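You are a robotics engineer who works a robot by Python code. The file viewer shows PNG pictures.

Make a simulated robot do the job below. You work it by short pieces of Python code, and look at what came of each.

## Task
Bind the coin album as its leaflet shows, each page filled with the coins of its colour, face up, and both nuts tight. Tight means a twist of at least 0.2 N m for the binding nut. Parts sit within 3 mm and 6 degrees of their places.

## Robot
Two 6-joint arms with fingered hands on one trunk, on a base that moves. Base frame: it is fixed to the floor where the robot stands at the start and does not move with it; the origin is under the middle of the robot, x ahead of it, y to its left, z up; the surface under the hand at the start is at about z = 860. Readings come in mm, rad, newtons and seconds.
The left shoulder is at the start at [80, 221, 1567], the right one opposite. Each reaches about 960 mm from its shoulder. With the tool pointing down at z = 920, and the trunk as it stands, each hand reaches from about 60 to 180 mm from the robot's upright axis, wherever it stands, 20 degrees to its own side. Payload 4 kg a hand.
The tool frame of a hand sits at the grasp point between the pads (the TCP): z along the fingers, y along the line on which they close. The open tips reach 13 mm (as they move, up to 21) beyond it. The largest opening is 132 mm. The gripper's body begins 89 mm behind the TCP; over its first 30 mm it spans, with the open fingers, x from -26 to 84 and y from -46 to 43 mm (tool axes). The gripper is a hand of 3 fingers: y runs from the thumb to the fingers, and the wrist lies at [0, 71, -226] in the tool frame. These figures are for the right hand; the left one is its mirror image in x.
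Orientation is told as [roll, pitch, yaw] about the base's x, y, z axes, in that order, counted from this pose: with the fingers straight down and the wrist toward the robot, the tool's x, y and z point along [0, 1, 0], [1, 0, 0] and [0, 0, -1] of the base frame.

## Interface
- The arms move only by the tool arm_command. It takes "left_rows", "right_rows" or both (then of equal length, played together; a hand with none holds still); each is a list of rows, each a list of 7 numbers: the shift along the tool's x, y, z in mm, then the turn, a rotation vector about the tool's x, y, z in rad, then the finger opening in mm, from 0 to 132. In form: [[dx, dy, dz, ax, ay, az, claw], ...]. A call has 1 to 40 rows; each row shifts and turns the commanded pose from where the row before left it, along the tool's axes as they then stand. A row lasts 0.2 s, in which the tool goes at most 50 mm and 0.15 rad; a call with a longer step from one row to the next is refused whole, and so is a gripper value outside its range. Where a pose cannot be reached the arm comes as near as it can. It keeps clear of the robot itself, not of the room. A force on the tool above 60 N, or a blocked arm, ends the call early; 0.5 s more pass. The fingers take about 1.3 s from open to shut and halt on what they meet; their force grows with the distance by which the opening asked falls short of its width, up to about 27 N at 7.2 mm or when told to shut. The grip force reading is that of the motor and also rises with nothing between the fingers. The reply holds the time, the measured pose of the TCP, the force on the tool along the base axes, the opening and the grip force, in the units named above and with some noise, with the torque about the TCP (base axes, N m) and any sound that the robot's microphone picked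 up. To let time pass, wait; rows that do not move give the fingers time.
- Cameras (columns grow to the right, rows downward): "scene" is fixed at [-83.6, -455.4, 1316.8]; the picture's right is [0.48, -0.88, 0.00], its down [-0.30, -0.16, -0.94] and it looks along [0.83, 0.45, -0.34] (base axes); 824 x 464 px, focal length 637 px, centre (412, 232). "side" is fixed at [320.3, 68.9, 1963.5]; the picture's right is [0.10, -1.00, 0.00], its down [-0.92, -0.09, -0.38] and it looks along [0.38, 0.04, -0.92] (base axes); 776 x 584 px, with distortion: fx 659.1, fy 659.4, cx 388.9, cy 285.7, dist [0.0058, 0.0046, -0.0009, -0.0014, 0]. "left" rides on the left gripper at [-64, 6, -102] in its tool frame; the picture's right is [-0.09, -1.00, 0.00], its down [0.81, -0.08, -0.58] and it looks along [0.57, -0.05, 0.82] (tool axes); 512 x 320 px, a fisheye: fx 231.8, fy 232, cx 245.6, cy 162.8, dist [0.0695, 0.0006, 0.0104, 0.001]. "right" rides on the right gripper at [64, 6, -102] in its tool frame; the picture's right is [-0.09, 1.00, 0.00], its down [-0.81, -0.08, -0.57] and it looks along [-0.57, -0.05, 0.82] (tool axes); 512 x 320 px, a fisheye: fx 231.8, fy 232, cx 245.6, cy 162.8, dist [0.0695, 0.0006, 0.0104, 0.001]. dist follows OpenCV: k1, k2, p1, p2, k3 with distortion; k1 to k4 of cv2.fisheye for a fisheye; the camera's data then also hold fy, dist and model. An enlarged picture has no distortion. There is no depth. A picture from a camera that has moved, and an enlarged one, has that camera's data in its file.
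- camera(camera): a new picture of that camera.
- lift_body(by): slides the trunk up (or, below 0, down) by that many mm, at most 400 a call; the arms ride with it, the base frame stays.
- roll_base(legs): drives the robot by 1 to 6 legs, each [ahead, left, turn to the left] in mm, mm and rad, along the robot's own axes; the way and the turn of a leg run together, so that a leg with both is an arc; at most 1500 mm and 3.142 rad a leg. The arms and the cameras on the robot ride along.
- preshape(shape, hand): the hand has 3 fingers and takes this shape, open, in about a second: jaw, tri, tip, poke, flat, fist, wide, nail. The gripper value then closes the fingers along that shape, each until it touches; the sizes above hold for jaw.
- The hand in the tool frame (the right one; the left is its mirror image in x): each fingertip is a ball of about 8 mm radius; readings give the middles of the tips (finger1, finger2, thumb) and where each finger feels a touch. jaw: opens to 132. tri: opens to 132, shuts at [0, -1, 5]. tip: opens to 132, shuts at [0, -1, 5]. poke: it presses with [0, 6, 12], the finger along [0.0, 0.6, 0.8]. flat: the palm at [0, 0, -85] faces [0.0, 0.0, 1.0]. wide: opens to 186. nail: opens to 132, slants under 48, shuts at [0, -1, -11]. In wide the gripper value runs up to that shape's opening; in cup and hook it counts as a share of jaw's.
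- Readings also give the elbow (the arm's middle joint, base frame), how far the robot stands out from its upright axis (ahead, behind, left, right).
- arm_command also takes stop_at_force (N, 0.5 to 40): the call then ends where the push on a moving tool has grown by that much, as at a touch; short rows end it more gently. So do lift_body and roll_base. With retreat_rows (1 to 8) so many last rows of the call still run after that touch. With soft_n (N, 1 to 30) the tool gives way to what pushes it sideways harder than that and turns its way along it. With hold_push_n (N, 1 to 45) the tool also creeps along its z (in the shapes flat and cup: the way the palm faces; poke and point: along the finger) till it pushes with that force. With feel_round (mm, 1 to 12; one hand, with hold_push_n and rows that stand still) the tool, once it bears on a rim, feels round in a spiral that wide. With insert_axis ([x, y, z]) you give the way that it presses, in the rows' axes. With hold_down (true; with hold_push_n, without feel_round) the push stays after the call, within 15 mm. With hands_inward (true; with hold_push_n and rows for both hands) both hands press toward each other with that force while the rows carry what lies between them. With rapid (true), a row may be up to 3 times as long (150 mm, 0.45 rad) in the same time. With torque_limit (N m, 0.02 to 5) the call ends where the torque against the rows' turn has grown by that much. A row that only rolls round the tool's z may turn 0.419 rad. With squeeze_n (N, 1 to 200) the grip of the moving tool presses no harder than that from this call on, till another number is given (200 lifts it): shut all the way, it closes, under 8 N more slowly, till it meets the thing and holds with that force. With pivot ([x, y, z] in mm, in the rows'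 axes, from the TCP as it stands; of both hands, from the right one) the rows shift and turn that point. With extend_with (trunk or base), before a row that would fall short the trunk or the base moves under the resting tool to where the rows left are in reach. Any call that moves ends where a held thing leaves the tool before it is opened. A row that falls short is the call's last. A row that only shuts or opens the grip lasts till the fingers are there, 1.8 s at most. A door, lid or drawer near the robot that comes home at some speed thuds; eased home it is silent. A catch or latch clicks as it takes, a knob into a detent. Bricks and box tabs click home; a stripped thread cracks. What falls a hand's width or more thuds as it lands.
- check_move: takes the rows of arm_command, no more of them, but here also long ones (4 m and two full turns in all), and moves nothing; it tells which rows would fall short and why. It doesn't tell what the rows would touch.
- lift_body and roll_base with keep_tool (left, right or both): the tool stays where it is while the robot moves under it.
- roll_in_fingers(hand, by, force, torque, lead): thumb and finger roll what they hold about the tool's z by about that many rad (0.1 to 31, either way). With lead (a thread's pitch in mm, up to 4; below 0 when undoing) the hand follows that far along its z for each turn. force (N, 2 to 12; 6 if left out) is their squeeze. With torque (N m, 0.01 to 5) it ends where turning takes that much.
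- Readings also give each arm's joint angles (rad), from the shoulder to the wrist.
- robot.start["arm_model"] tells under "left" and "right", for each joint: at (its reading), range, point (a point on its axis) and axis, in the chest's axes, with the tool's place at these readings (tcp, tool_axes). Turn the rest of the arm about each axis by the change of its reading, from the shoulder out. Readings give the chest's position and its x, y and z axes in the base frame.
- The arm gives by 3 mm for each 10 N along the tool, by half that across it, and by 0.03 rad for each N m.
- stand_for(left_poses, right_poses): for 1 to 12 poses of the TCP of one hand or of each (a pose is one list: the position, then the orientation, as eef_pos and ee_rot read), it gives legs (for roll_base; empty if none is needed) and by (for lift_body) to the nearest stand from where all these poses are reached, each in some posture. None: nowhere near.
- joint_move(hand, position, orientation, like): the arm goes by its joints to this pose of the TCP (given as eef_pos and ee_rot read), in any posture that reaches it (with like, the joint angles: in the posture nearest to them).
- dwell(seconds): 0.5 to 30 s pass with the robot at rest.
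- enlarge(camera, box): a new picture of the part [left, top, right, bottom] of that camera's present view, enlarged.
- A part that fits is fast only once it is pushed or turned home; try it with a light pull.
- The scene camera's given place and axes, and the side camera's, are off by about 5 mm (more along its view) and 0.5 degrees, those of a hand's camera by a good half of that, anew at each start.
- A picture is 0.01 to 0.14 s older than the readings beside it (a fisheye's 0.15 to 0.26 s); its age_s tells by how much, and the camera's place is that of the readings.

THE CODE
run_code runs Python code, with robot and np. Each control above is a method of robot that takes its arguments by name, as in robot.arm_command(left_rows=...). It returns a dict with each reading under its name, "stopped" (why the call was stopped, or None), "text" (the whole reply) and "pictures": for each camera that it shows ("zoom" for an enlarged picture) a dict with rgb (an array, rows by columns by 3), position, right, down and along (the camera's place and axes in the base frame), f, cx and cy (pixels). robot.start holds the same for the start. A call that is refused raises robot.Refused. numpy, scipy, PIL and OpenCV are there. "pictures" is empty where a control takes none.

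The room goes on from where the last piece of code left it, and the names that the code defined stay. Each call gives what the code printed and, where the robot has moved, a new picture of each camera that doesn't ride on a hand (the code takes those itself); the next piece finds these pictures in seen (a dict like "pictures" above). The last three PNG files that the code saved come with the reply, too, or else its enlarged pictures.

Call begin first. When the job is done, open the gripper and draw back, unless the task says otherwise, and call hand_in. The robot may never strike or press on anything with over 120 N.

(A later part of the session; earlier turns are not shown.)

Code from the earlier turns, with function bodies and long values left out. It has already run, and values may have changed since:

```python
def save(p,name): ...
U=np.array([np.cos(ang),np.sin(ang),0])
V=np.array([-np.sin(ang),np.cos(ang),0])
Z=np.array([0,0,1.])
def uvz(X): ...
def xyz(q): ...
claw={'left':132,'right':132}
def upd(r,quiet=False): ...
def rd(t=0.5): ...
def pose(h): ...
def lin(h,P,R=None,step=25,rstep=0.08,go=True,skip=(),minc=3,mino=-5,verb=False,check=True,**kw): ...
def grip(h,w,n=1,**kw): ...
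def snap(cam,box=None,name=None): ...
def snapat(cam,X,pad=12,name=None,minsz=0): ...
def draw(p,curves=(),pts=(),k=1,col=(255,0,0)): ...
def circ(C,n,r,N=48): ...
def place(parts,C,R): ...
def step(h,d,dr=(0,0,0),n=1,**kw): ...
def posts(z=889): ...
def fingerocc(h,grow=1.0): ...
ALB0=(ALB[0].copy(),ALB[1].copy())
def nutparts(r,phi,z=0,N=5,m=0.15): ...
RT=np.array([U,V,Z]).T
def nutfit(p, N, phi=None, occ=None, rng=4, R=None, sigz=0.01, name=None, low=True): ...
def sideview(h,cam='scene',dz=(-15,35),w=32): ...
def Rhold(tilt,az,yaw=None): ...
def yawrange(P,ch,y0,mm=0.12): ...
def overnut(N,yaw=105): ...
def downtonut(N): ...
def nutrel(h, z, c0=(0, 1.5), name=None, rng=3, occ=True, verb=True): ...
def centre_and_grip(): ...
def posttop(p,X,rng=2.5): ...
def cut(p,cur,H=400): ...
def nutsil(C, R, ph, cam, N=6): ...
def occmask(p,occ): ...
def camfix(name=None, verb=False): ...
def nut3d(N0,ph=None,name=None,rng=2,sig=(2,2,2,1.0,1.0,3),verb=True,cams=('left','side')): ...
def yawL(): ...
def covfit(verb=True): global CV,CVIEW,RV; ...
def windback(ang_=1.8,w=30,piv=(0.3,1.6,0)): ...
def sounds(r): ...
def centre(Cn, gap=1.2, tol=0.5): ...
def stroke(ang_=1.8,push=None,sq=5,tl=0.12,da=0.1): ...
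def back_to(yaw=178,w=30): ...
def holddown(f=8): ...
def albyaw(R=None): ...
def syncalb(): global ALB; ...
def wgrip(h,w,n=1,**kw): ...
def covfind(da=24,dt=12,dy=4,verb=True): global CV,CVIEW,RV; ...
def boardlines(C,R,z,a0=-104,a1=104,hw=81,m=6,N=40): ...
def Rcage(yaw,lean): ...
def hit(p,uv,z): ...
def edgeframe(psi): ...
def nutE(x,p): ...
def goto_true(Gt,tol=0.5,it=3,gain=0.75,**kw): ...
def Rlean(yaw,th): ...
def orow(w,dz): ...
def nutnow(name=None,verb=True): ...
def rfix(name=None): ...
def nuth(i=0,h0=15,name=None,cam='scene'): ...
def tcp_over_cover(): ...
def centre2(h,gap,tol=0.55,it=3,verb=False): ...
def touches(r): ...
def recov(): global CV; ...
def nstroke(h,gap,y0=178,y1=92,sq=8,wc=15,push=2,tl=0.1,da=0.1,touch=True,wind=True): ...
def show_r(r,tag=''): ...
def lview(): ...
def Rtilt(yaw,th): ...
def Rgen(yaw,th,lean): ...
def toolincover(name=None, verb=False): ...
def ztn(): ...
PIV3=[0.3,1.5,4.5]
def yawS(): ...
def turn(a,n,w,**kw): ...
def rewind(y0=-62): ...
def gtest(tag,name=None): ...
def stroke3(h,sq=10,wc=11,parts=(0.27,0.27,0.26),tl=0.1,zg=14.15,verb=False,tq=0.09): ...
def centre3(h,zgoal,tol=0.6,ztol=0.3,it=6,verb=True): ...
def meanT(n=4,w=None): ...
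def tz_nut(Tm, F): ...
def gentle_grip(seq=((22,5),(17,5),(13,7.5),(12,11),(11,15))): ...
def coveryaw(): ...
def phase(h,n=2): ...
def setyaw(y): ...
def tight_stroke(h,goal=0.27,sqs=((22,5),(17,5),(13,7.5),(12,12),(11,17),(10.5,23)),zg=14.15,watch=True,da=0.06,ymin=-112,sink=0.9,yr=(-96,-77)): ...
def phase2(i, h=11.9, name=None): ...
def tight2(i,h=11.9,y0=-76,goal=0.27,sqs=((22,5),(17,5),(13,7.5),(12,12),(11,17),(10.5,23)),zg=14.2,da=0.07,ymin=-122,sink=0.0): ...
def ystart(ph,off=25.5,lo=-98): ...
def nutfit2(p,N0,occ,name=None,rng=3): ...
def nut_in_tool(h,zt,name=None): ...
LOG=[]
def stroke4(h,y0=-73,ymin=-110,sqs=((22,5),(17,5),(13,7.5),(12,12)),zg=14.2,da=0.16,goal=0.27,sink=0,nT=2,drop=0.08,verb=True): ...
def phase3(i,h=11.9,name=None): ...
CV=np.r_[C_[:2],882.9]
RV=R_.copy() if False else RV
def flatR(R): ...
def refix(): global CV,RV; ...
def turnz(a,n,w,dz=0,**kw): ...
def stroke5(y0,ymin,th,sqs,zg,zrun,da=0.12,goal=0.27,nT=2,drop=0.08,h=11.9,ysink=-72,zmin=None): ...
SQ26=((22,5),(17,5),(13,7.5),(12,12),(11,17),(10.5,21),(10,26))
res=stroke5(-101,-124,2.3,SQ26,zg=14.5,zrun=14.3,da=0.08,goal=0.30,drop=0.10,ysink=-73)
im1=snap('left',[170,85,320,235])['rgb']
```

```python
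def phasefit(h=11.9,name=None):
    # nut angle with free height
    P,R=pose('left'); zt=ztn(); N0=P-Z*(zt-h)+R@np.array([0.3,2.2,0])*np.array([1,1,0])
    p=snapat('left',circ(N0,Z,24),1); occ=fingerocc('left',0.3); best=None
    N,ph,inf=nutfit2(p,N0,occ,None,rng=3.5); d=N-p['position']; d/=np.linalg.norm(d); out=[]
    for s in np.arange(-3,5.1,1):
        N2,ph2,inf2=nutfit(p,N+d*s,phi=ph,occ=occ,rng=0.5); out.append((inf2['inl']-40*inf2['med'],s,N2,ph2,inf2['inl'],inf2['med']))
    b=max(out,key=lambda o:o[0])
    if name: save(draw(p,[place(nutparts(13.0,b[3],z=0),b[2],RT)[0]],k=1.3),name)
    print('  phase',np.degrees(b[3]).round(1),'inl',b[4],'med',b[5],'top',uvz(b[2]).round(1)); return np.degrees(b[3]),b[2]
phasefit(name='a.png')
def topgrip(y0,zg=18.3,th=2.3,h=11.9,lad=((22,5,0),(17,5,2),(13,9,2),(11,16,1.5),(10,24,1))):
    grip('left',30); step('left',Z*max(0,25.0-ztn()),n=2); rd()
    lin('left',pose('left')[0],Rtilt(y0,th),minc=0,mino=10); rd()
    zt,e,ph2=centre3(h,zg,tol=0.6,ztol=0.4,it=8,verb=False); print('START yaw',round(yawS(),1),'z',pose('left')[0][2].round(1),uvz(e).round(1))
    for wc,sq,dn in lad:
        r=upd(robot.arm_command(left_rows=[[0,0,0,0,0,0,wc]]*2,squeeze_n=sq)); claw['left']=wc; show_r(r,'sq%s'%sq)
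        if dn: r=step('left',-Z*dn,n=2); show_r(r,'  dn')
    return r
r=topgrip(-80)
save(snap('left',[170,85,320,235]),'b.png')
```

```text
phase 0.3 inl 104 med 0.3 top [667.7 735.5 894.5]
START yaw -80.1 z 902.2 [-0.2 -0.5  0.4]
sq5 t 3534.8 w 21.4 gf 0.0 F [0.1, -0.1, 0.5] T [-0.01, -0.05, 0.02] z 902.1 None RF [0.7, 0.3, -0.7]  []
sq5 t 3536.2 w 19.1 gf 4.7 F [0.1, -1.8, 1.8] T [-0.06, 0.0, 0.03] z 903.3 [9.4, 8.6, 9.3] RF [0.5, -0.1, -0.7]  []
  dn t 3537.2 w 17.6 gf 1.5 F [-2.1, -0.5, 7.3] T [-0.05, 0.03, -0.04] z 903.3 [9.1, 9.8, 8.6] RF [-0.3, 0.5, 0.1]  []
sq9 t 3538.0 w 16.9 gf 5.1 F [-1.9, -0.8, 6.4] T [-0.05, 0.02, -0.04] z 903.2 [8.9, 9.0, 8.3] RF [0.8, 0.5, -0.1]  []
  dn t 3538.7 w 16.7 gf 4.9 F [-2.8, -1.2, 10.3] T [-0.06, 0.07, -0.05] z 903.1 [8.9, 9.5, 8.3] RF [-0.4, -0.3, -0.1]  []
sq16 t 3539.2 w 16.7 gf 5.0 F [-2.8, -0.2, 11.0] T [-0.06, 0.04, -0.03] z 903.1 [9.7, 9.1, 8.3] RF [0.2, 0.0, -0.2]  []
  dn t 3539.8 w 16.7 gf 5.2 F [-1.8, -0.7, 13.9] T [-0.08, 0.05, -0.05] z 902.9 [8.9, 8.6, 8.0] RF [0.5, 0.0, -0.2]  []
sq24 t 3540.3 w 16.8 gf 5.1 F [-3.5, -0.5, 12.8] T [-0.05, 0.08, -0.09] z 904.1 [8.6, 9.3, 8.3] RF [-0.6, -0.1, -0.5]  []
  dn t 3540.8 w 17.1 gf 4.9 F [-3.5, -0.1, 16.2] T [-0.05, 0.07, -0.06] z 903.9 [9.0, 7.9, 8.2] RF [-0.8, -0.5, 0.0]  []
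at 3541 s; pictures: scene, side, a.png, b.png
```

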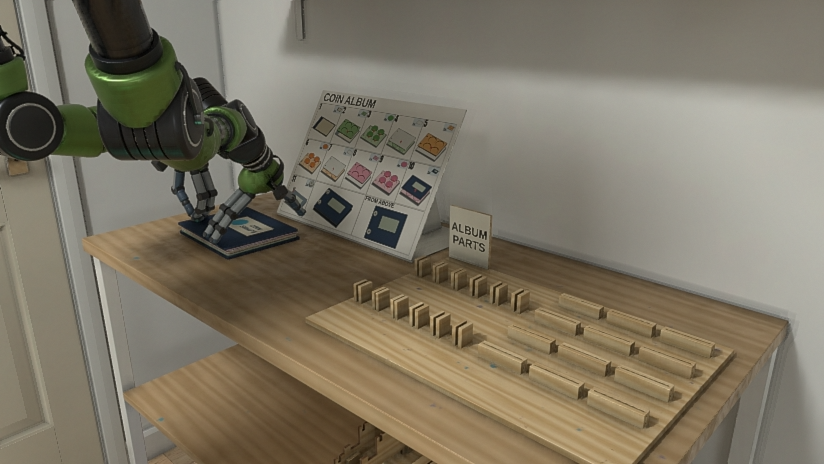

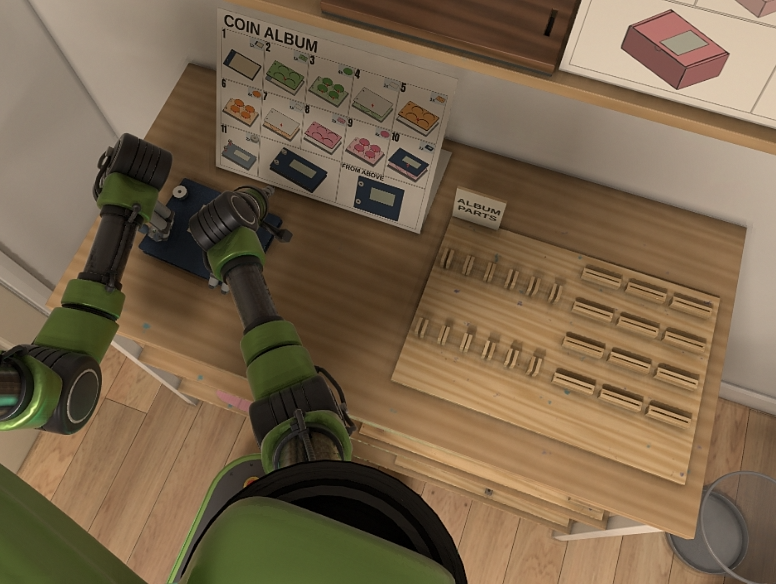

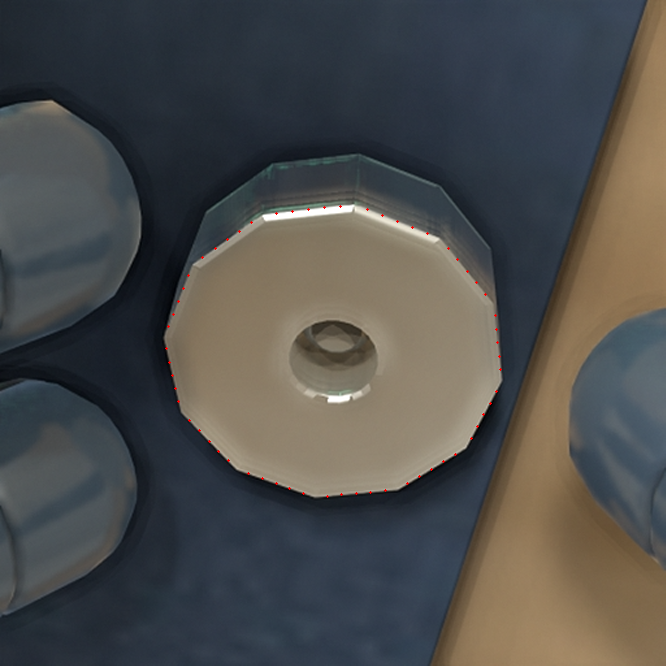

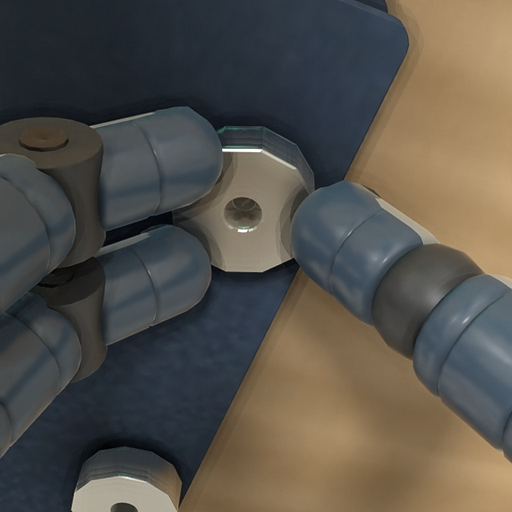

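```python
def turnrun(n,da=0.06,goal=0.32,nT=2,drop=0.12,w=None):
    best=-1
    for k in range(n):
        r=turn(da,2,claw['left'] if w is None else w,torque_limit=0.3); Tm,r2=meanT(nT); tz=(nT*Tm[2]+r['left_wrist_torque'][2])/(nT+1); best=max(best,tz)
        print('   ',round(yawS()),'Tz',round(tz,3),'w',r2['left_width'],'gf',r2['left_gripper_force'],'F',r2['left_contact_force'],'z',r2['left_eef_pos'][2],[x and (x[0],x[2]) for x in (r2.get('left_touch') or [])],(r['stopped'] or '')[:100],sounds(r)[:-1])
        if r['stopped'] or tz>goal or tz<best-drop or r2['left_width']<13: break
    return best
turnrun(7)
save(snap('left',[170,85,320,235]),'b.png')
```

```text
-83 Tz 0.027 w 17.4 gf 5.3 F [-1.0, -1.4, 15.0] z 902.1 [(-8.8, 8.5), (9.0, 7.9), (-1.3, 7.7)]  []
    -87 Tz 0.04 w 17.4 gf 4.7 F [-0.8, 0.5, 12.6] z 901.8 [(-8.0, 7.9), (9.2, 7.6), (-0.7, 7.6)]  []
    -90 Tz 0.06 w 18.1 gf 5.1 F [0.0, -2.3, 12.4] z 901.9 [(-8.3, 7.7), (9.4, 8.1), (-0.8, 7.1)]  []
    -93 Tz 0.037 w 18.1 gf 4.7 F [0.5, -1.2, 12.3] z 900.9 [(-8.7, 8.2), (9.8, 8.2), (-0.8, 6.6)]  []
    -97 Tz 0.07 w 17.6 gf 5.1 F [1.1, -1.3, 11.5] z 900.9 [(-8.0, 7.1), (8.4, 7.7), (0.6, 7.5)]  []
    -101 Tz 0.097 w 17.5 gf 4.5 F [1.5, -0.7, 10.3] z 900.9 [(-7.9, 6.7), (8.9, 8.3), (0.0, 7.4)]  []
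    -104 Tz 0.1 w 17.5 gf 5.0 F [1.9, -0.4, 9.9] z 902.0 [(-7.5, 6.6), (7.9, 7.7), (1.2, 7.5)]  []
at 3551 s; pictures: scene, side, b.png
```

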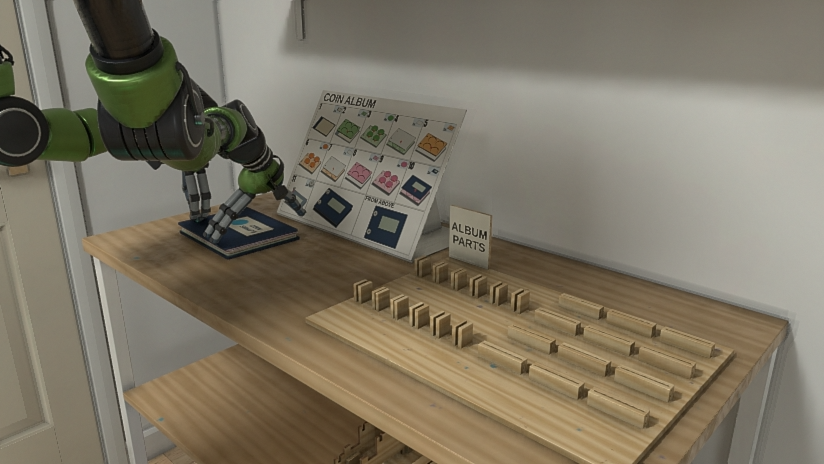

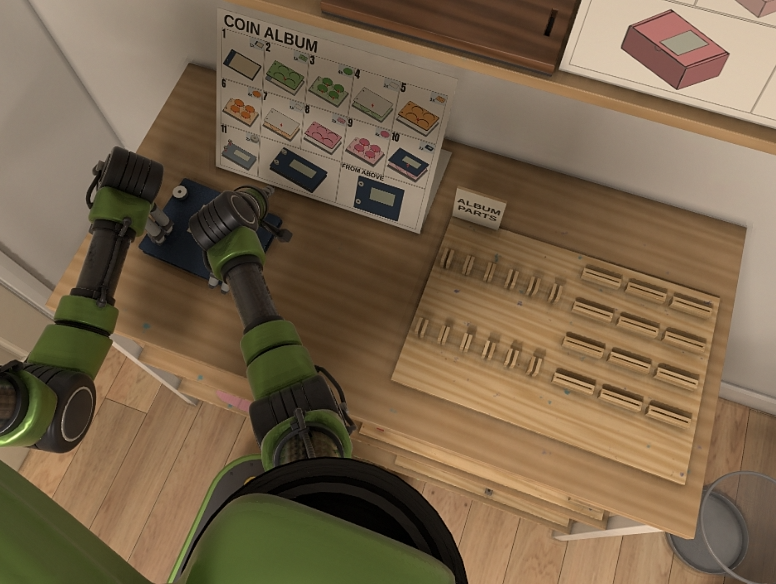

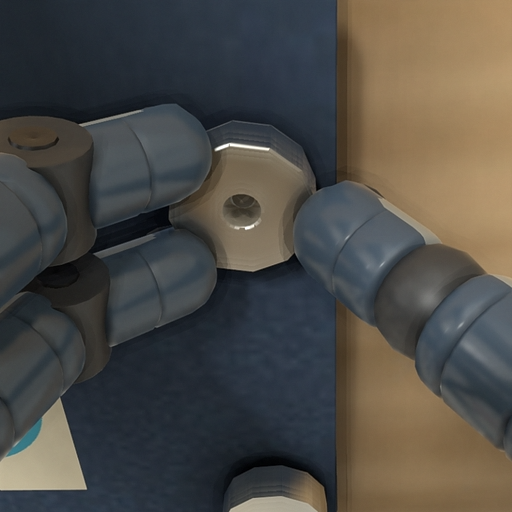

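```python
r=upd(robot.arm_command(left_rows=[[0,0,0,0,0,0,9.5]]*3,squeeze_n=26)); claw['left']=9.5; show_r(r,'sq26'); print(r['text'][-600:])
```

```text
sq26 t 3551.7 w 17.5 gf 5.8 F [1.1, -0.4, 10.8] T [-0.04, 0.0, 0.08] z 902.0 [6.3, 7.5, 6.3] RF [0.6, 0.3, 0.4]  []
e: [0.01, -0.01, -0.03]
right_width: 185.1
right_gripper_force: 0.0
right_shape: wide
right_fingertips: [[11.4, 101.5, -12.8], [-11.7, 101.2, -13.5], [0.1, -102.4, -13.5]]
right_joint angles: [-0.764, 0.398, 0.0, 1.079, 2.688, 0.874, 1.058]
right_elbow: [451.9, 188.9, 1178.2]
left joints allow a turn about the tool's z of: [0.873, -1.047]
trunk travel left (down, up): [-764.0, 76.0]
robot x, y, heading: [272.5, 332.0, -0.249]
stands out: [641.0, 290.0, 412.0, 321.0]
chest position: [276.5, 334.6, 1510.3]
chest axes: [[0.9681, -0.2507, -0.0015], [0.2507, 0.9681, -0.0005], [0.0016, 0.0001, 1.0]]
at 3552 s; pictures: scene, side
```

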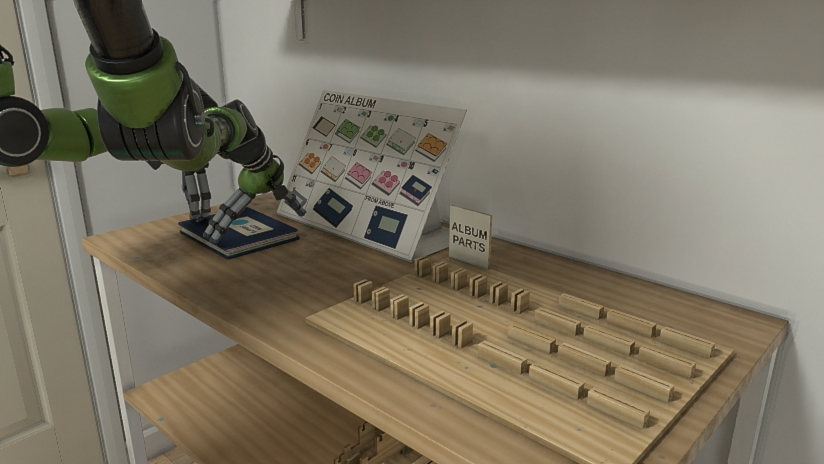

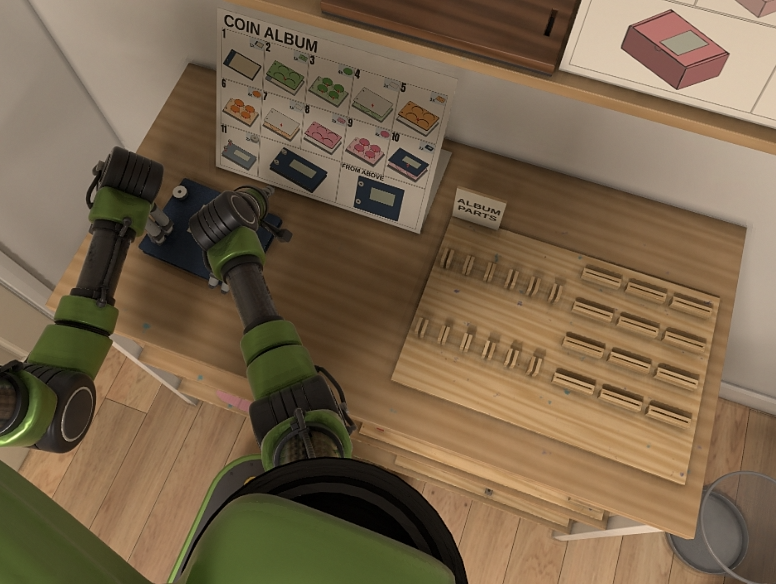

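```python
r=step('left',Z*5.5,n=3); show_r(r,'up')
grip('left',32); step('left',Z*5,n=2); rd(); ph=phase3(0); phasefit(name='a.png'); refix()
```

```text
up t 3552.8 w 16.5 gf 4.8 F [0.8, -1.3, 3.6] T [-0.02, -0.02, 0.04] z 902.6 [8.9, 9.3, 7.3] RF [-0.6, -0.2, 0.1]  []
PHASE 0.2 106
  phase 0.2 inl 107 med 0.18 top [668.  735.3 895.3]
  album [703.6 644.7] -5.06 312
at 3559 s; pictures: scene, side, a.png
```

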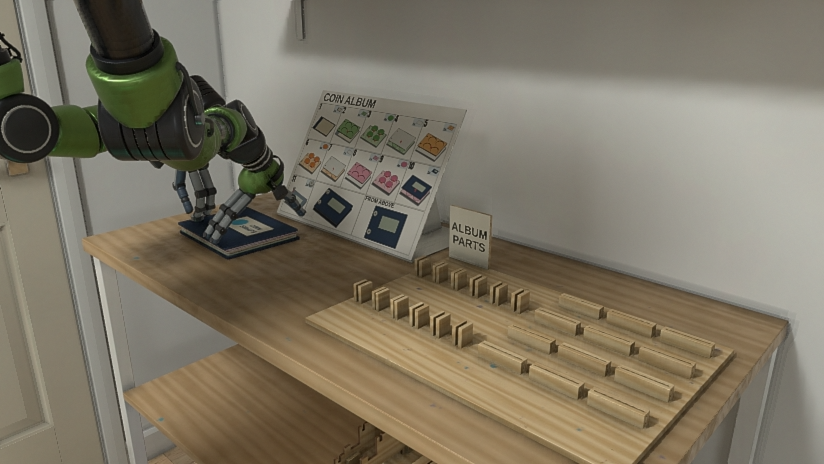

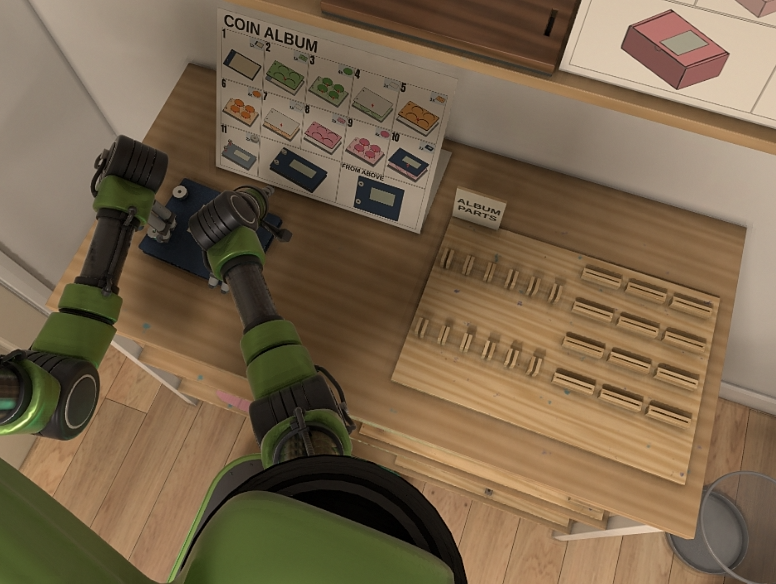

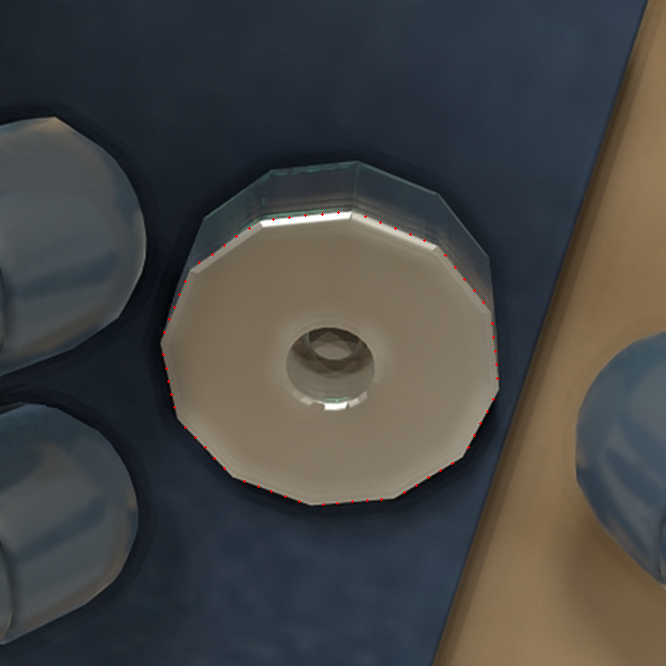

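```python
def stroke6(y0,ymin,th,sqs,zg,da=0.06,goal=0.31,nT=2,drop=0.1,h=11.9,pre=0.0):
    grip('left',30); step('left',Z*max(0,25.0-ztn()),n=2); rd()
    lin('left',pose('left')[0],Rtilt(y0,th),minc=0,mino=10); rd()
    zt,e,ph2=centre3(h,zg,tol=0.6,ztol=0.35,it=10,verb=False)
    print('START yaw',round(yawS(),1),'zt',round(zt,2),'z',pose('left')[0][2].round(1),'err',uvz(e).round(1)); ys=yawS()
    for wc,sq in sqs:
        r=upd(robot.arm_command(left_rows=[[0,0,0,0,0,0,wc]]*2,squeeze_n=sq)); claw['left']=wc
        if wc<20 and r['left_width']<15: show_r(r,'soft at %s'%sq); return 'soft',0
    Tm,r=meanT(3); print('    grip Tz',Tm[2].round(3),'w',r['left_width'],'gf',r['left_gripper_force'],'F',r['left_contact_force'],'z',r['left_eef_pos'][2],r.get('left_touch')); best=0; s=None; rec=[]
    while yawS()-np.degrees(da)>ymin-1.5:
        r=turn(da,max(2,int(round(da/0.045))),claw['left'],torque_limit=0.3); Tm,r2=meanT(nT); tz=(nT*Tm[2]+r['left_wrist_torque'][2])/(nT+1); best=max(best,tz); rec.append((yawS(),tz))
        print('   ',round(yawS()),'Tz',round(tz,3),'w',r2['left_width'],'gf',r2['left_gripper_force'],'F',r2['left_contact_force'],'z',r2['left_eef_pos'][2],[x and (x[0],x[2]) for x in (r2.get('left_touch') or [])],(r['stopped'] or '')[:100],sounds(r)[:-1])
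        if r['stopped']: s='stopped'
        elif r2['left_width']<14.5: s='soft'
        elif tz>goal: s='tight'
        elif tz<best-drop: s='slip'
        if s: break
    LOG.append((ph2,ys,rec)); return s or 'ok',round(float(best),3)
res=stroke6(-104,-128,2.7,SQ26,zg=13.6); print(res)
im1=snap('left',[170,85,320,235])['rgb']
grip('left',30); ph=phase3(0); phasefit(); refix(); save(im1,'a.png')
```

```text
START yaw -104.1 zt 13.3 z 897.6 err [-0.2  0.5  0.3]
    grip Tz 0.083 w 18.8 gf 25.6 F [2.1, 1.1, -0.5] z 898.4 [[-7.7, 10.7, 4.5], [8.0, 11.9, 4.7], [1.1, -10.8, 3.0]]
    -107 Tz 0.263 w 18.8 gf 25.6 F [0.3, 0.5, 0.4] z 898.4 [(-8.8, 3.7), (7.4, 4.4), (1.1, 2.9)]  []
    -110 Tz 0.36 w 19.5 gf 25.9 F [1.6, 0.4, -0.1] z 896.9 [(-8.7, 3.6), (8.6, 4.3), (1.1, 3.5)]  []
('tight', 0.36)
PHASE 29.3 84
  phase 29.5 inl 107 med 0.28 top [667.  737.  895.3]
  album [702.3 645.1] -5.64 311
at 3584 s; pictures: scene, side, a.png
```

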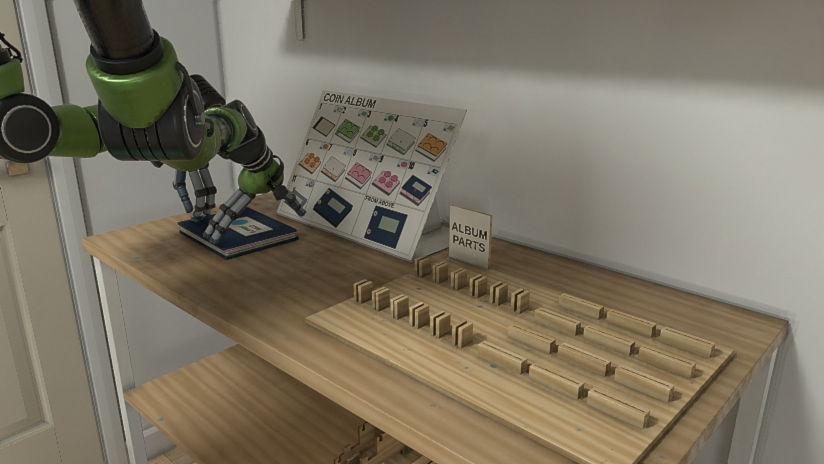

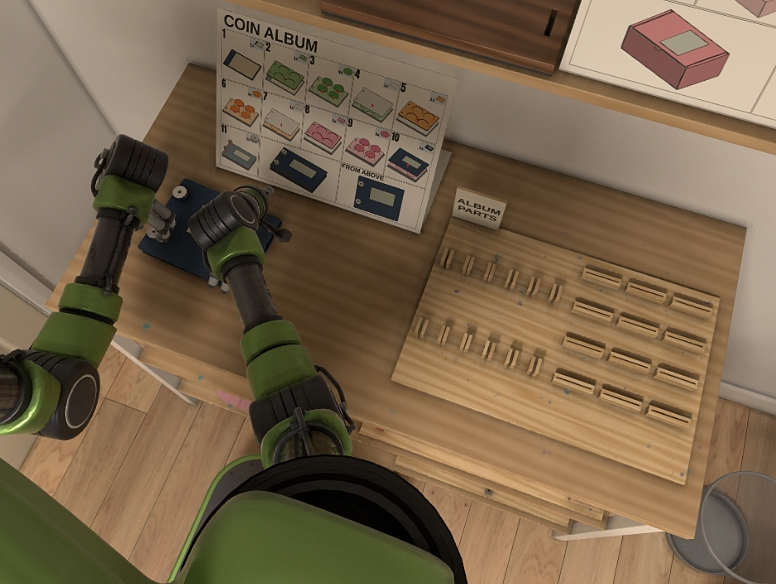

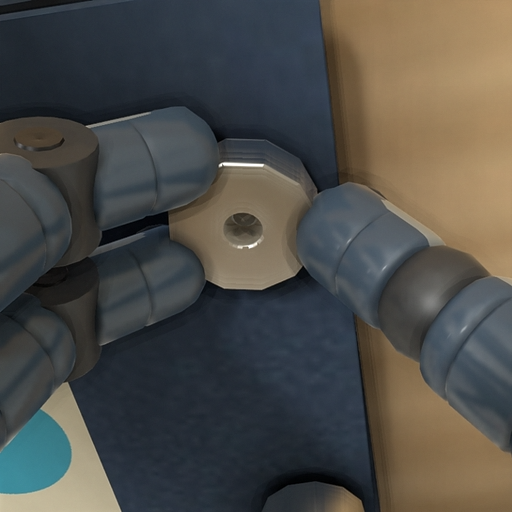

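```python
step('left',Z*8,n=2); rd()
r=lin('left',posts(897.9)[1]+xyz([0,4,14]),Rtilt(-88,2.7),minc=3,mino=10); rd()
zt,e,ph=centre3(11.9,23,tol=0.8,ztol=1.5,it=5,verb=False); phasefit()
res=stroke6(-74,-114,2.7,SQ26,zg=12.6,da=0.07,goal=0.33); print(res)
im1=snap('left',[170,85,320,235])['rgb']
grip('left',30); ph=phase3(1); phasefit(); refix(); save(im1,'a.png')
```

```text
phase 15.4 inl 101 med 0.32 top [757.7 729.4 894.5]
START yaw -74.1 zt 12.5 z 896.8 err [-0.1  0.2  0.1]
soft at 7.5 t 3601.7 w 14.5 gf 7.7 F [0.7, 1.1, 0.8] T [-0.01, 0.01, -0.02] z 897.2 [3.7, 3.4, 3.2] RF [0.1, 0.5, -0.2]  []
('soft', 0)
PHASE 10.7 93
  phase 10.6 inl 104 med 0.22 top [757.5 729.2 894.5]
  album [702. 645.] -5.65 301
at 3606 s; pictures: scene, side, a.png
```

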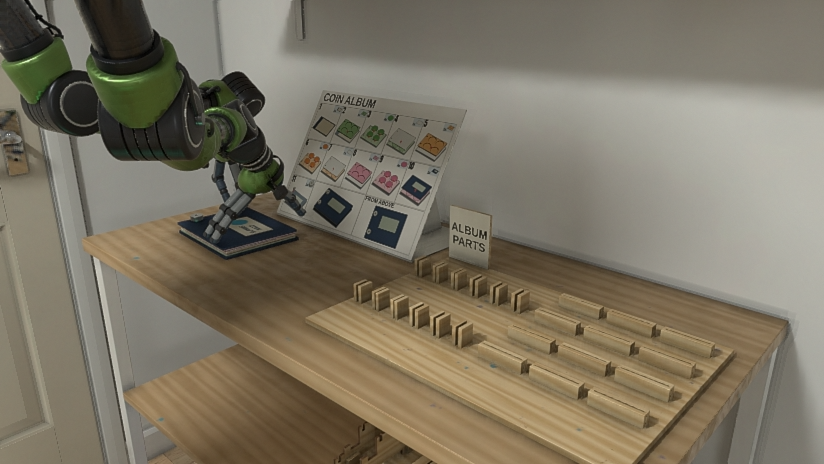

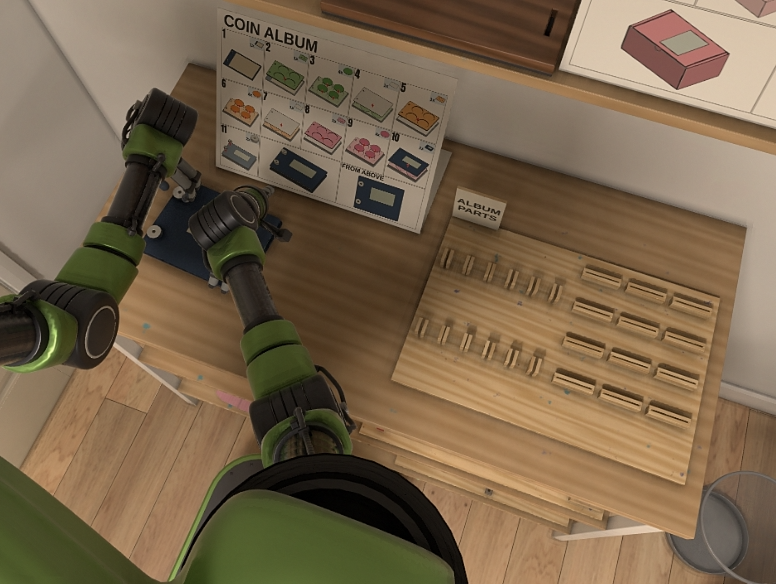

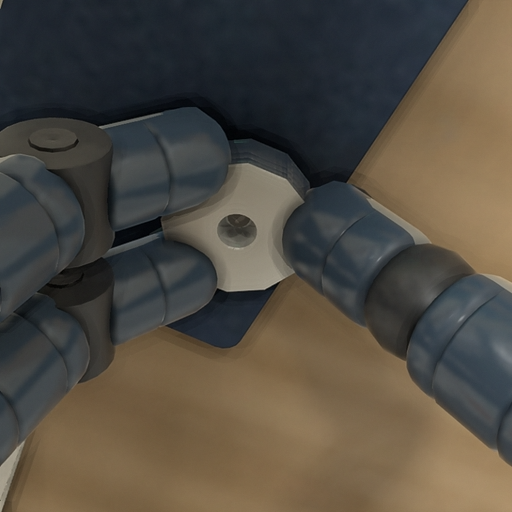

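```python
res=stroke6(-79,-116,2.7,SQ26,zg=13.1,da=0.07,goal=0.33); print(res)
im1=snap('left',[170,85,320,235])['rgb']
grip('left',30); ph=phase3(1); phasefit(); refix(); save(im1,'a.png')
```

```text
START yaw -79.3 zt 13.0 z 897.3 err [ 0.2 -0.5  0.1]
    grip Tz 0.09 w 19.6 gf 25.4 F [-0.1, -0.3, -0.3] z 897.0 [[-7.7, 11.5, 4.7], [6.7, 14.0, 3.8], [1.2, -9.7, 3.0]]
    -83 Tz 0.217 w 19.9 gf 26.4 F [-0.2, -1.6, 0.5] z 897.2 [(-8.6, 4.5), (8.1, 4.1), (1.3, 2.7)]  []
    -87 Tz 0.263 w 19.9 gf 26.5 F [0.4, -1.0, -0.1] z 898.0 [(-8.5, 4.1), (8.6, 3.5), (1.4, 3.0)]  []
    -90 Tz 0.267 w 19.5 gf 26.0 F [-0.4, -1.1, 0.0] z 897.7 [(-9.3, 4.2), (8.9, 3.7), (1.2, 3.0)]  []
    -95 Tz 0.007 w 18.6 gf 18.1 F [-0.1, 1.1, -0.1] z 898.2 [(-6.8, 6.2), (10.6, 5.1), (2.2, 2.1)]  []
('slip', 0.267)
PHASE 3.6 87
  phase 5.9 inl 106 med 0.12 top [761.2 728.6 894.5]
  album [702.5 646.7] -7.42 300
at 3636 s; pictures: scene, side, a.png
```

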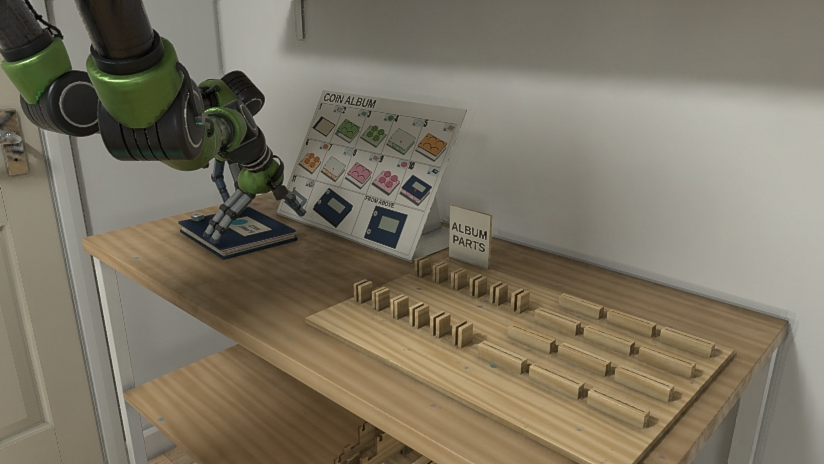

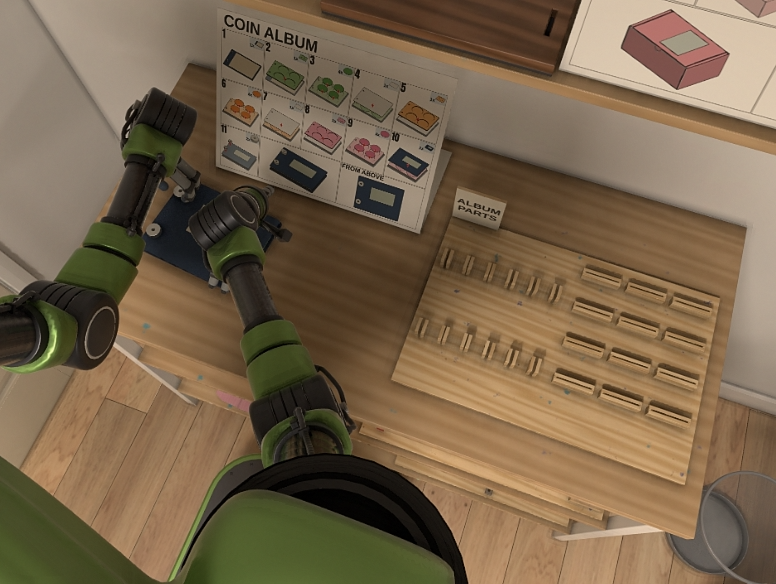

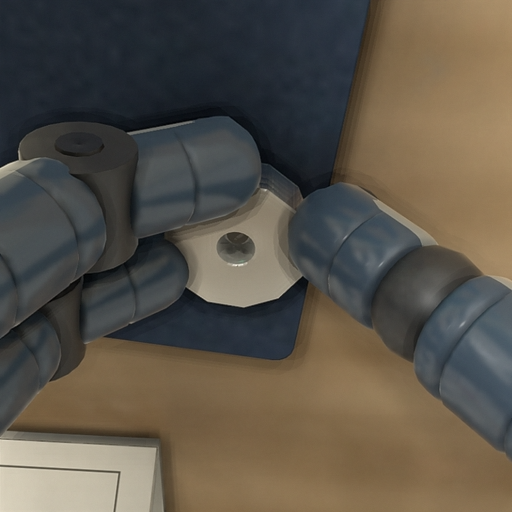

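```python
def gripat(y0,th,sqs,zg,h=11.9,off=None):
    grip('left',30); step('left',Z*max(0,25.0-ztn()),n=2); rd()
    lin('left',pose('left')[0],Rtilt(y0,th),minc=0,mino=10); rd()
    zt,e,ph2=centre3(h,zg,tol=0.6,ztol=0.35,it=10,verb=False)
    if off is not None: step('left',off,n=1); rd()
    print('START yaw',round(yawS(),1),'zt',round(ztn(),2),'z',pose('left')[0][2].round(1),'err',uvz(e).round(1))
    for wc,sq in sqs:
        r=upd(robot.arm_command(left_rows=[[0,0,0,0,0,0,wc]]*2,squeeze_n=sq)); claw['left']=wc
        if wc<20 and r['left_width']<15: show_r(r,'soft at %s'%sq); return False
    Tm,r=meanT(3); print('    grip Tz',Tm[2].round(3),'w',r['left_width'],'gf',r['left_gripper_force'],'F',r['left_contact_force'],'z',r['left_eef_pos'][2],r.get('left_touch')); return True
def turnsteps(n,da,goal,nT=2,drop=0.1,shift=None):
    sg=np.sign(da); best=-1; s='ok'
    for k in range(n):
        R=pose('left')[1]; ax=R.T@(-Z); d=np.zeros(3) if shift is None else R.T@shift/2
        r=upd(robot.arm_command(left_rows=[[*map(float,d),*map(float,ax*da/2),claw['left']]]*2,pivot=PIV3,torque_limit=0.3))
        Tm,r2=meanT(nT); tz=(nT*Tm[2]+r['left_wrist_torque'][2])/(nT+1); best=max(best,sg*tz)
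        print('   ',round(yawS(),1),'Tz',round(tz,3),'w',r2['left_width'],'gf',r2['left_gripper_force'],'F',r2['left_contact_force'],'z',r2['left_eef_pos'][2],[x and (x[0],x[2]) for x in (r2.get('left_touch') or [])],'RF',r2['right_contact_force'],(r['stopped'] or '')[:100],sounds(r)[:-1])
        if r['stopped']: s='stopped'
        elif r2['left_width']<14.5: s='soft'
        elif sg*tz>goal: s='tight'
        elif sg*tz<best-drop: s='slip'
        if s!='ok': break
    return s,round(float(best),3)
def tonut(i):
    grip('left',32); step('left',Z*max(0,28-ztn()),n=2); rd()
    lin('left',posts(897.9)[i]+xyz([0,4,14]),Rtilt(-90,2.7),minc=3,mino=10); rd()
    centre3(11.9,23,tol=0.8,ztol=1.5,it=5,verb=False); return phasefit()
tonut(0)
if gripat(-94,2.7,SQ26,13.7): print(turnsteps(4,-0.04,0.2))
grip('left',30); ph=phase3(0); phasefit(); refix()
```

```text
phase 27.7 inl 103 med 0.22 top [670.5 739.5 894.5]
START yaw -94.2 zt 13.4 z 897.7 err [-0.3  0.4  0.3]
    grip Tz -0.043 w 18.8 gf 18.4 F [0.0, -1.4, 0.3] z 897.4 [[-6.9, 11.8, 4.5], [8.1, 12.2, 4.1], [-1.5, -10.4, 3.2]]
    -91.9 Tz -0.127 w 18.2 gf 25.8 F [-0.6, -0.6, -0.4] z 897.5 [(-8.1, 4.5), (8.2, 4.1), (-0.6, 2.8)] RF [1.0, 0.0, 0.8]  []
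    -89.8 Tz -0.127 w 18.2 gf 25.4 F [-1.3, -0.4, -0.6] z 897.7 [(-8.3, 3.5), (8.3, 4.2), (-0.6, 2.8)] RF [-0.2, 0.1, -0.4]  []
    -87.8 Tz -0.12 w 18.7 gf 26.0 F [-2.2, -0.6, -1.0] z 897.7 [(-8.4, 4.1), (8.2, 3.6), (-0.7, 3.2)] RF [-0.5, -0.8, -0.3]  []
    -85.4 Tz -0.12 w 18.5 gf 25.8 F [-1.5, 0.2, 0.1] z 897.7 [(-8.6, 3.4), (7.8, 4.2), (-0.2, 2.7)] RF [-0.4, -1.0, 1.0]  []
('ok', 0.127)
PHASE 9.5 62
  phase 4.2 inl 102 med 0.39 top [671.2 740.  894.5]
  album [702.9 647.1] -7.53 298
at 3664 s; pictures: scene, side, 5193_zoom.png, 5194_zoom.png, 5195_zoom.png
```

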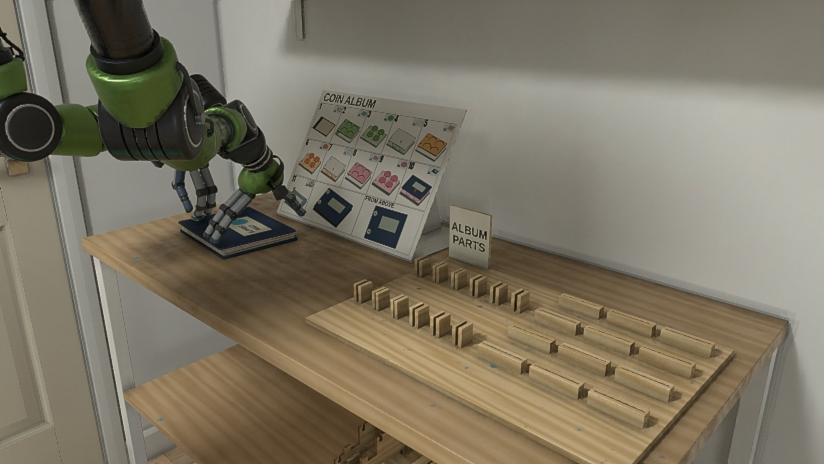

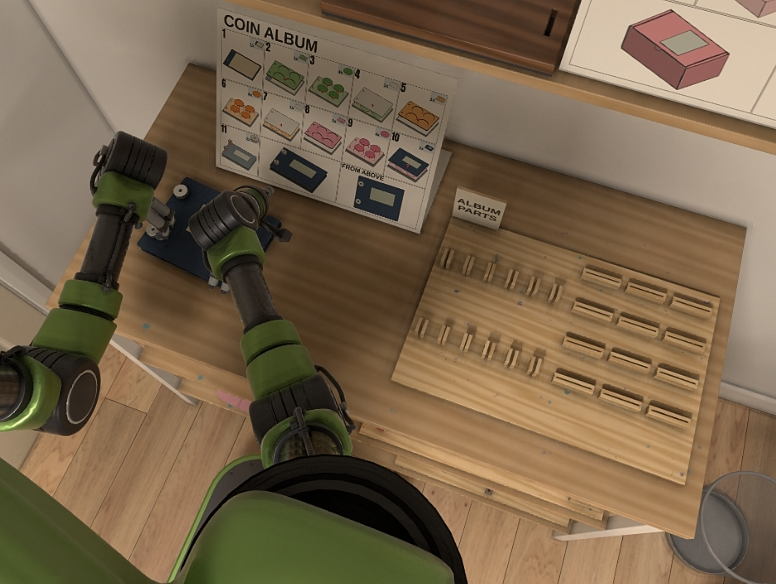

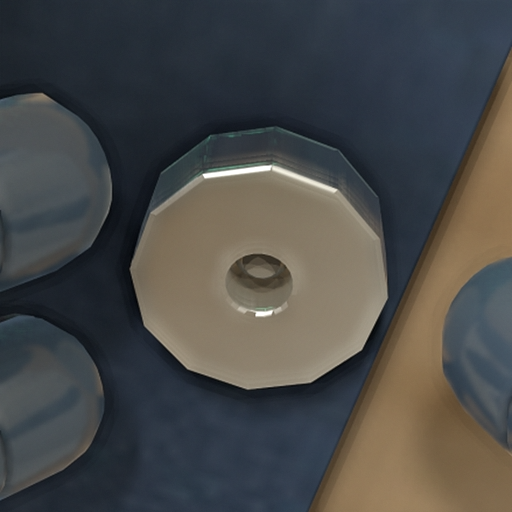

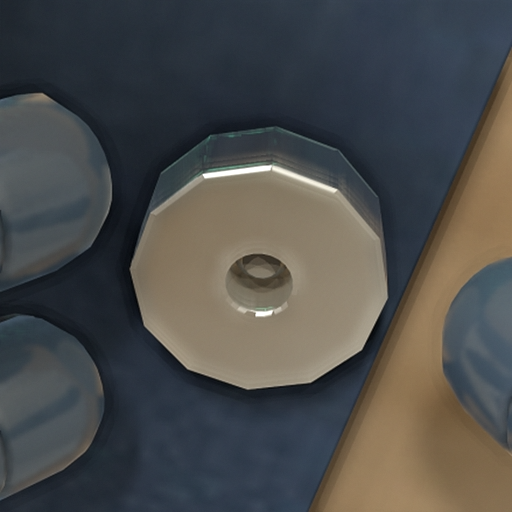

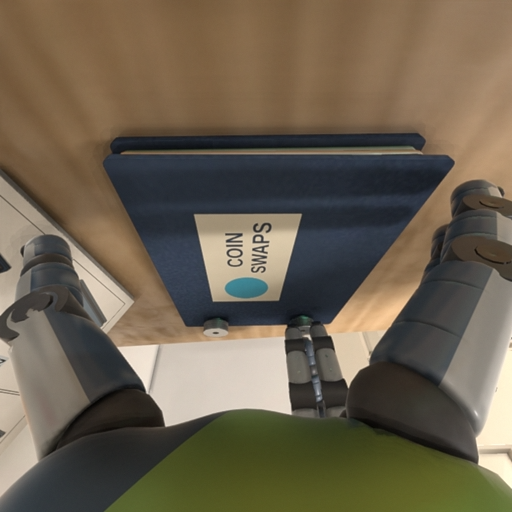

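```python
if gripat(-99,2.7,SQ26,13.7): print(turnsteps(9,0.04,0.30))
im1=snap('left',[170,85,320,235])['rgb']
grip('left',30); ph=phase3(0); phasefit(name='b.png'); refix(); save(im1,'a.png')
```

```text
START yaw -98.6 zt 13.4 z 897.7 err [-0.1 -0.1  0.3]
    grip Tz 0.073 w 18.3 gf 26.1 F [-0.3, 0.6, 0.3] z 897.2 [[-7.3, 10.9, 3.6], [7.9, 13.5, 5.1], [0.8, -8.7, 3.7]]
    -100.7 Tz 0.13 w 18.3 gf 26.3 F [-0.1, 0.0, 0.2] z 896.0 [(-7.8, 3.4), (7.8, 4.5), (1.4, 3.7)] RF [-0.4, -0.1, -0.1]  []
    -103.0 Tz 0.147 w 18.3 gf 25.5 F [1.0, 0.1, 0.6] z 896.3 [(-8.1, 4.7), (7.9, 4.9), (0.8, 3.3)] RF [-0.2, -0.3, 0.5]  []
    -105.2 Tz 0.19 w 18.3 gf 26.1 F [0.7, -0.5, -0.6] z 896.3 [(-8.3, 3.3), (7.9, 4.7), (1.4, 3.0)] RF [0.0, 1.0, 0.2]  []
    -107.3 Tz 0.18 w 18.4 gf 25.7 F [-0.3, -0.7, 0.5] z 896.2 [(-8.1, 3.8), (7.7, 4.7), (1.0, 3.0)] RF [0.0, 0.0, -0.5]  []
    -109.7 Tz 0.277 w 18.6 gf 25.9 F [0.7, -0.4, 0.7] z 897.4 [(-9.0, 4.0), (7.6, 4.1), (1.5, 2.8)] RF [0.7, -0.8, -0.3]  []
    -111.9 Tz 0.237 w 18.5 gf 26.5 F [1.5, -0.9, 0.1] z 897.3 [(-9.3, 3.9), (7.9, 4.1), (0.8, 3.2)] RF [0.3, -0.4, -0.1]  []
    -114.3 Tz 0.29 w 18.5 gf 26.1 F [1.1, -0.1, -0.2] z 897.4 [(-8.8, 3.2), (7.9, 3.9), (1.5, 3.0)] RF [0.1, 0.6, 0.9]  []
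    -116.6 Tz 0.24 w 18.5 gf 25.7 F [1.4, -0.2, 0.1] z 897.4 [(-9.5, 3.9), (7.5, 4.5), (1.2, 2.8)] RF [-0.6, 0.1, 0.1]  []
    -118.8 Tz 0.253 w 18.5 gf 25.8 F [1.4, 0.7, 0.1] z 897.3 [(-8.6, 4.0), (7.4, 4.4), (0.9, 3.0)] RF [0.4, 0.7, 0.1]  []
('ok', 0.29)
PHASE 19.7 86
  phase 17.5 inl 107 med 0.36 top [670.8 740.  895.3]
  album [697.4 642.6] -7.56 81
at 3700 s; pictures: scene, side, b.png, a.png
```

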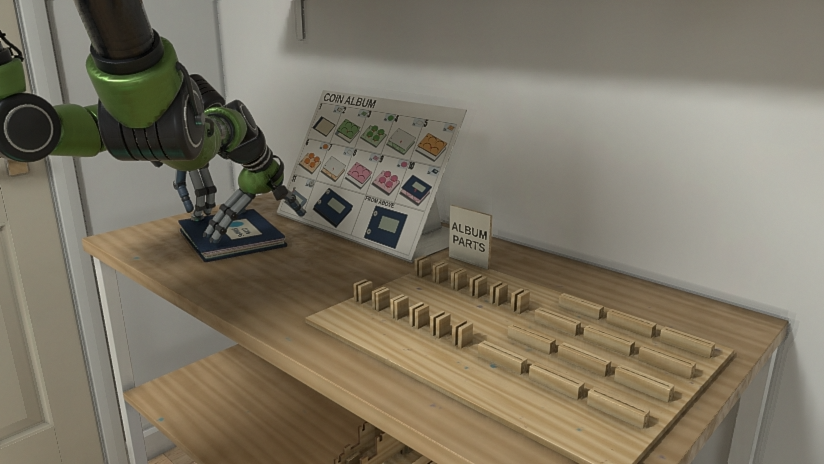

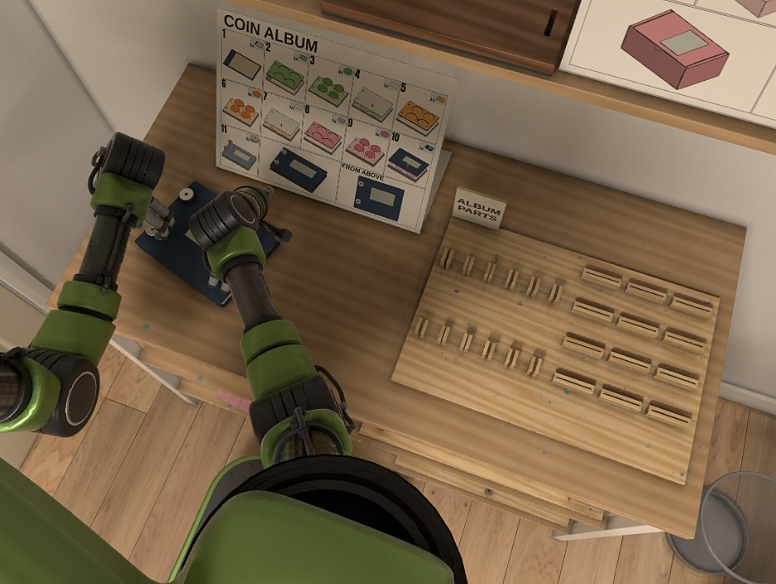

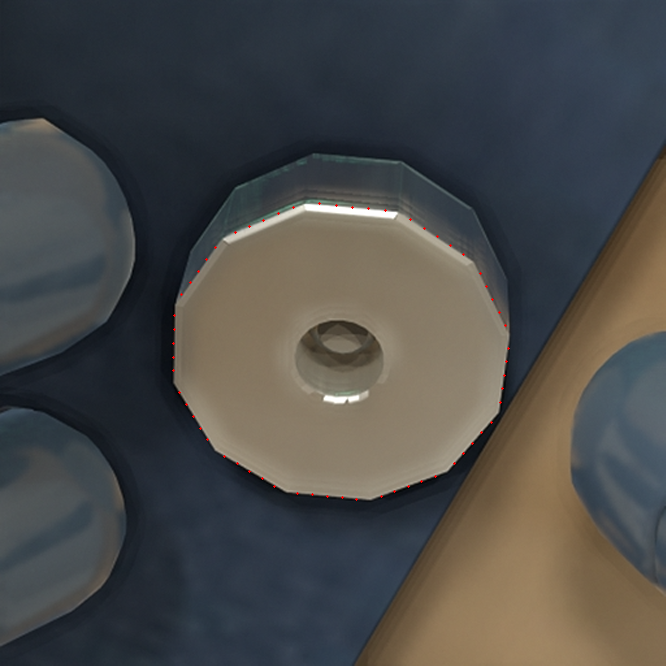

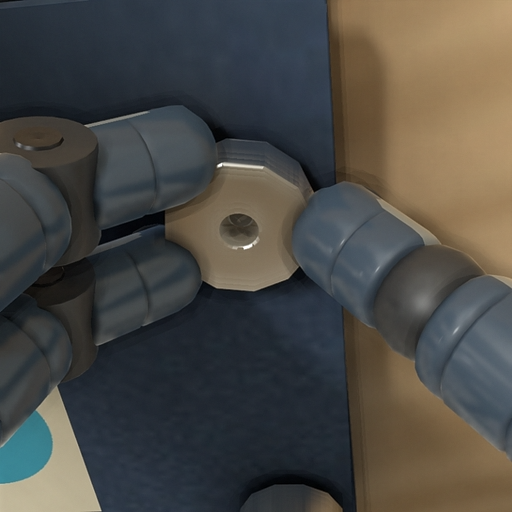

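```python
def setalb(u,v,yaw):
    global CV,RV
    a=np.radians(yaw); CV=xyz([u,v,882.9]); y=U*np.cos(a)+V*np.sin(a); x=np.cross(y,Z); RV=np.array([x,y,Z]).T; syncalb()
setalb(687.1,642.5,-17.6); print(albyaw(RV))
C_,R_,x,inf,p=rfix('a.png'); print(uvz(C_),albyaw(R_),inf)
refix(); covfit(); 
print(uvz(pose('right')[0]),uvz(pose('left')[0]),uvz(ALB0[0]) if isinstance(ALB0,tuple) else ALB0)
```

```text
-17.599999999999994
[686.71 643.76 882.62] -17.337934699237127 {'inl': 253, 'n': 316, 'med': 0.21, 'sd': array([0.11, 0.07, 0.12, 0.09, 0.09, 0.11])}
  album [686.7 643.8] -17.34 253
  cover [686.46 643.69] yaw -16.61 38 0.23
[709.29 576.04 888.9 ] [670.77 741.76 908.3 ] [731.38 643.18 865.6 ]
at 3700 s; pictures: a.png
```

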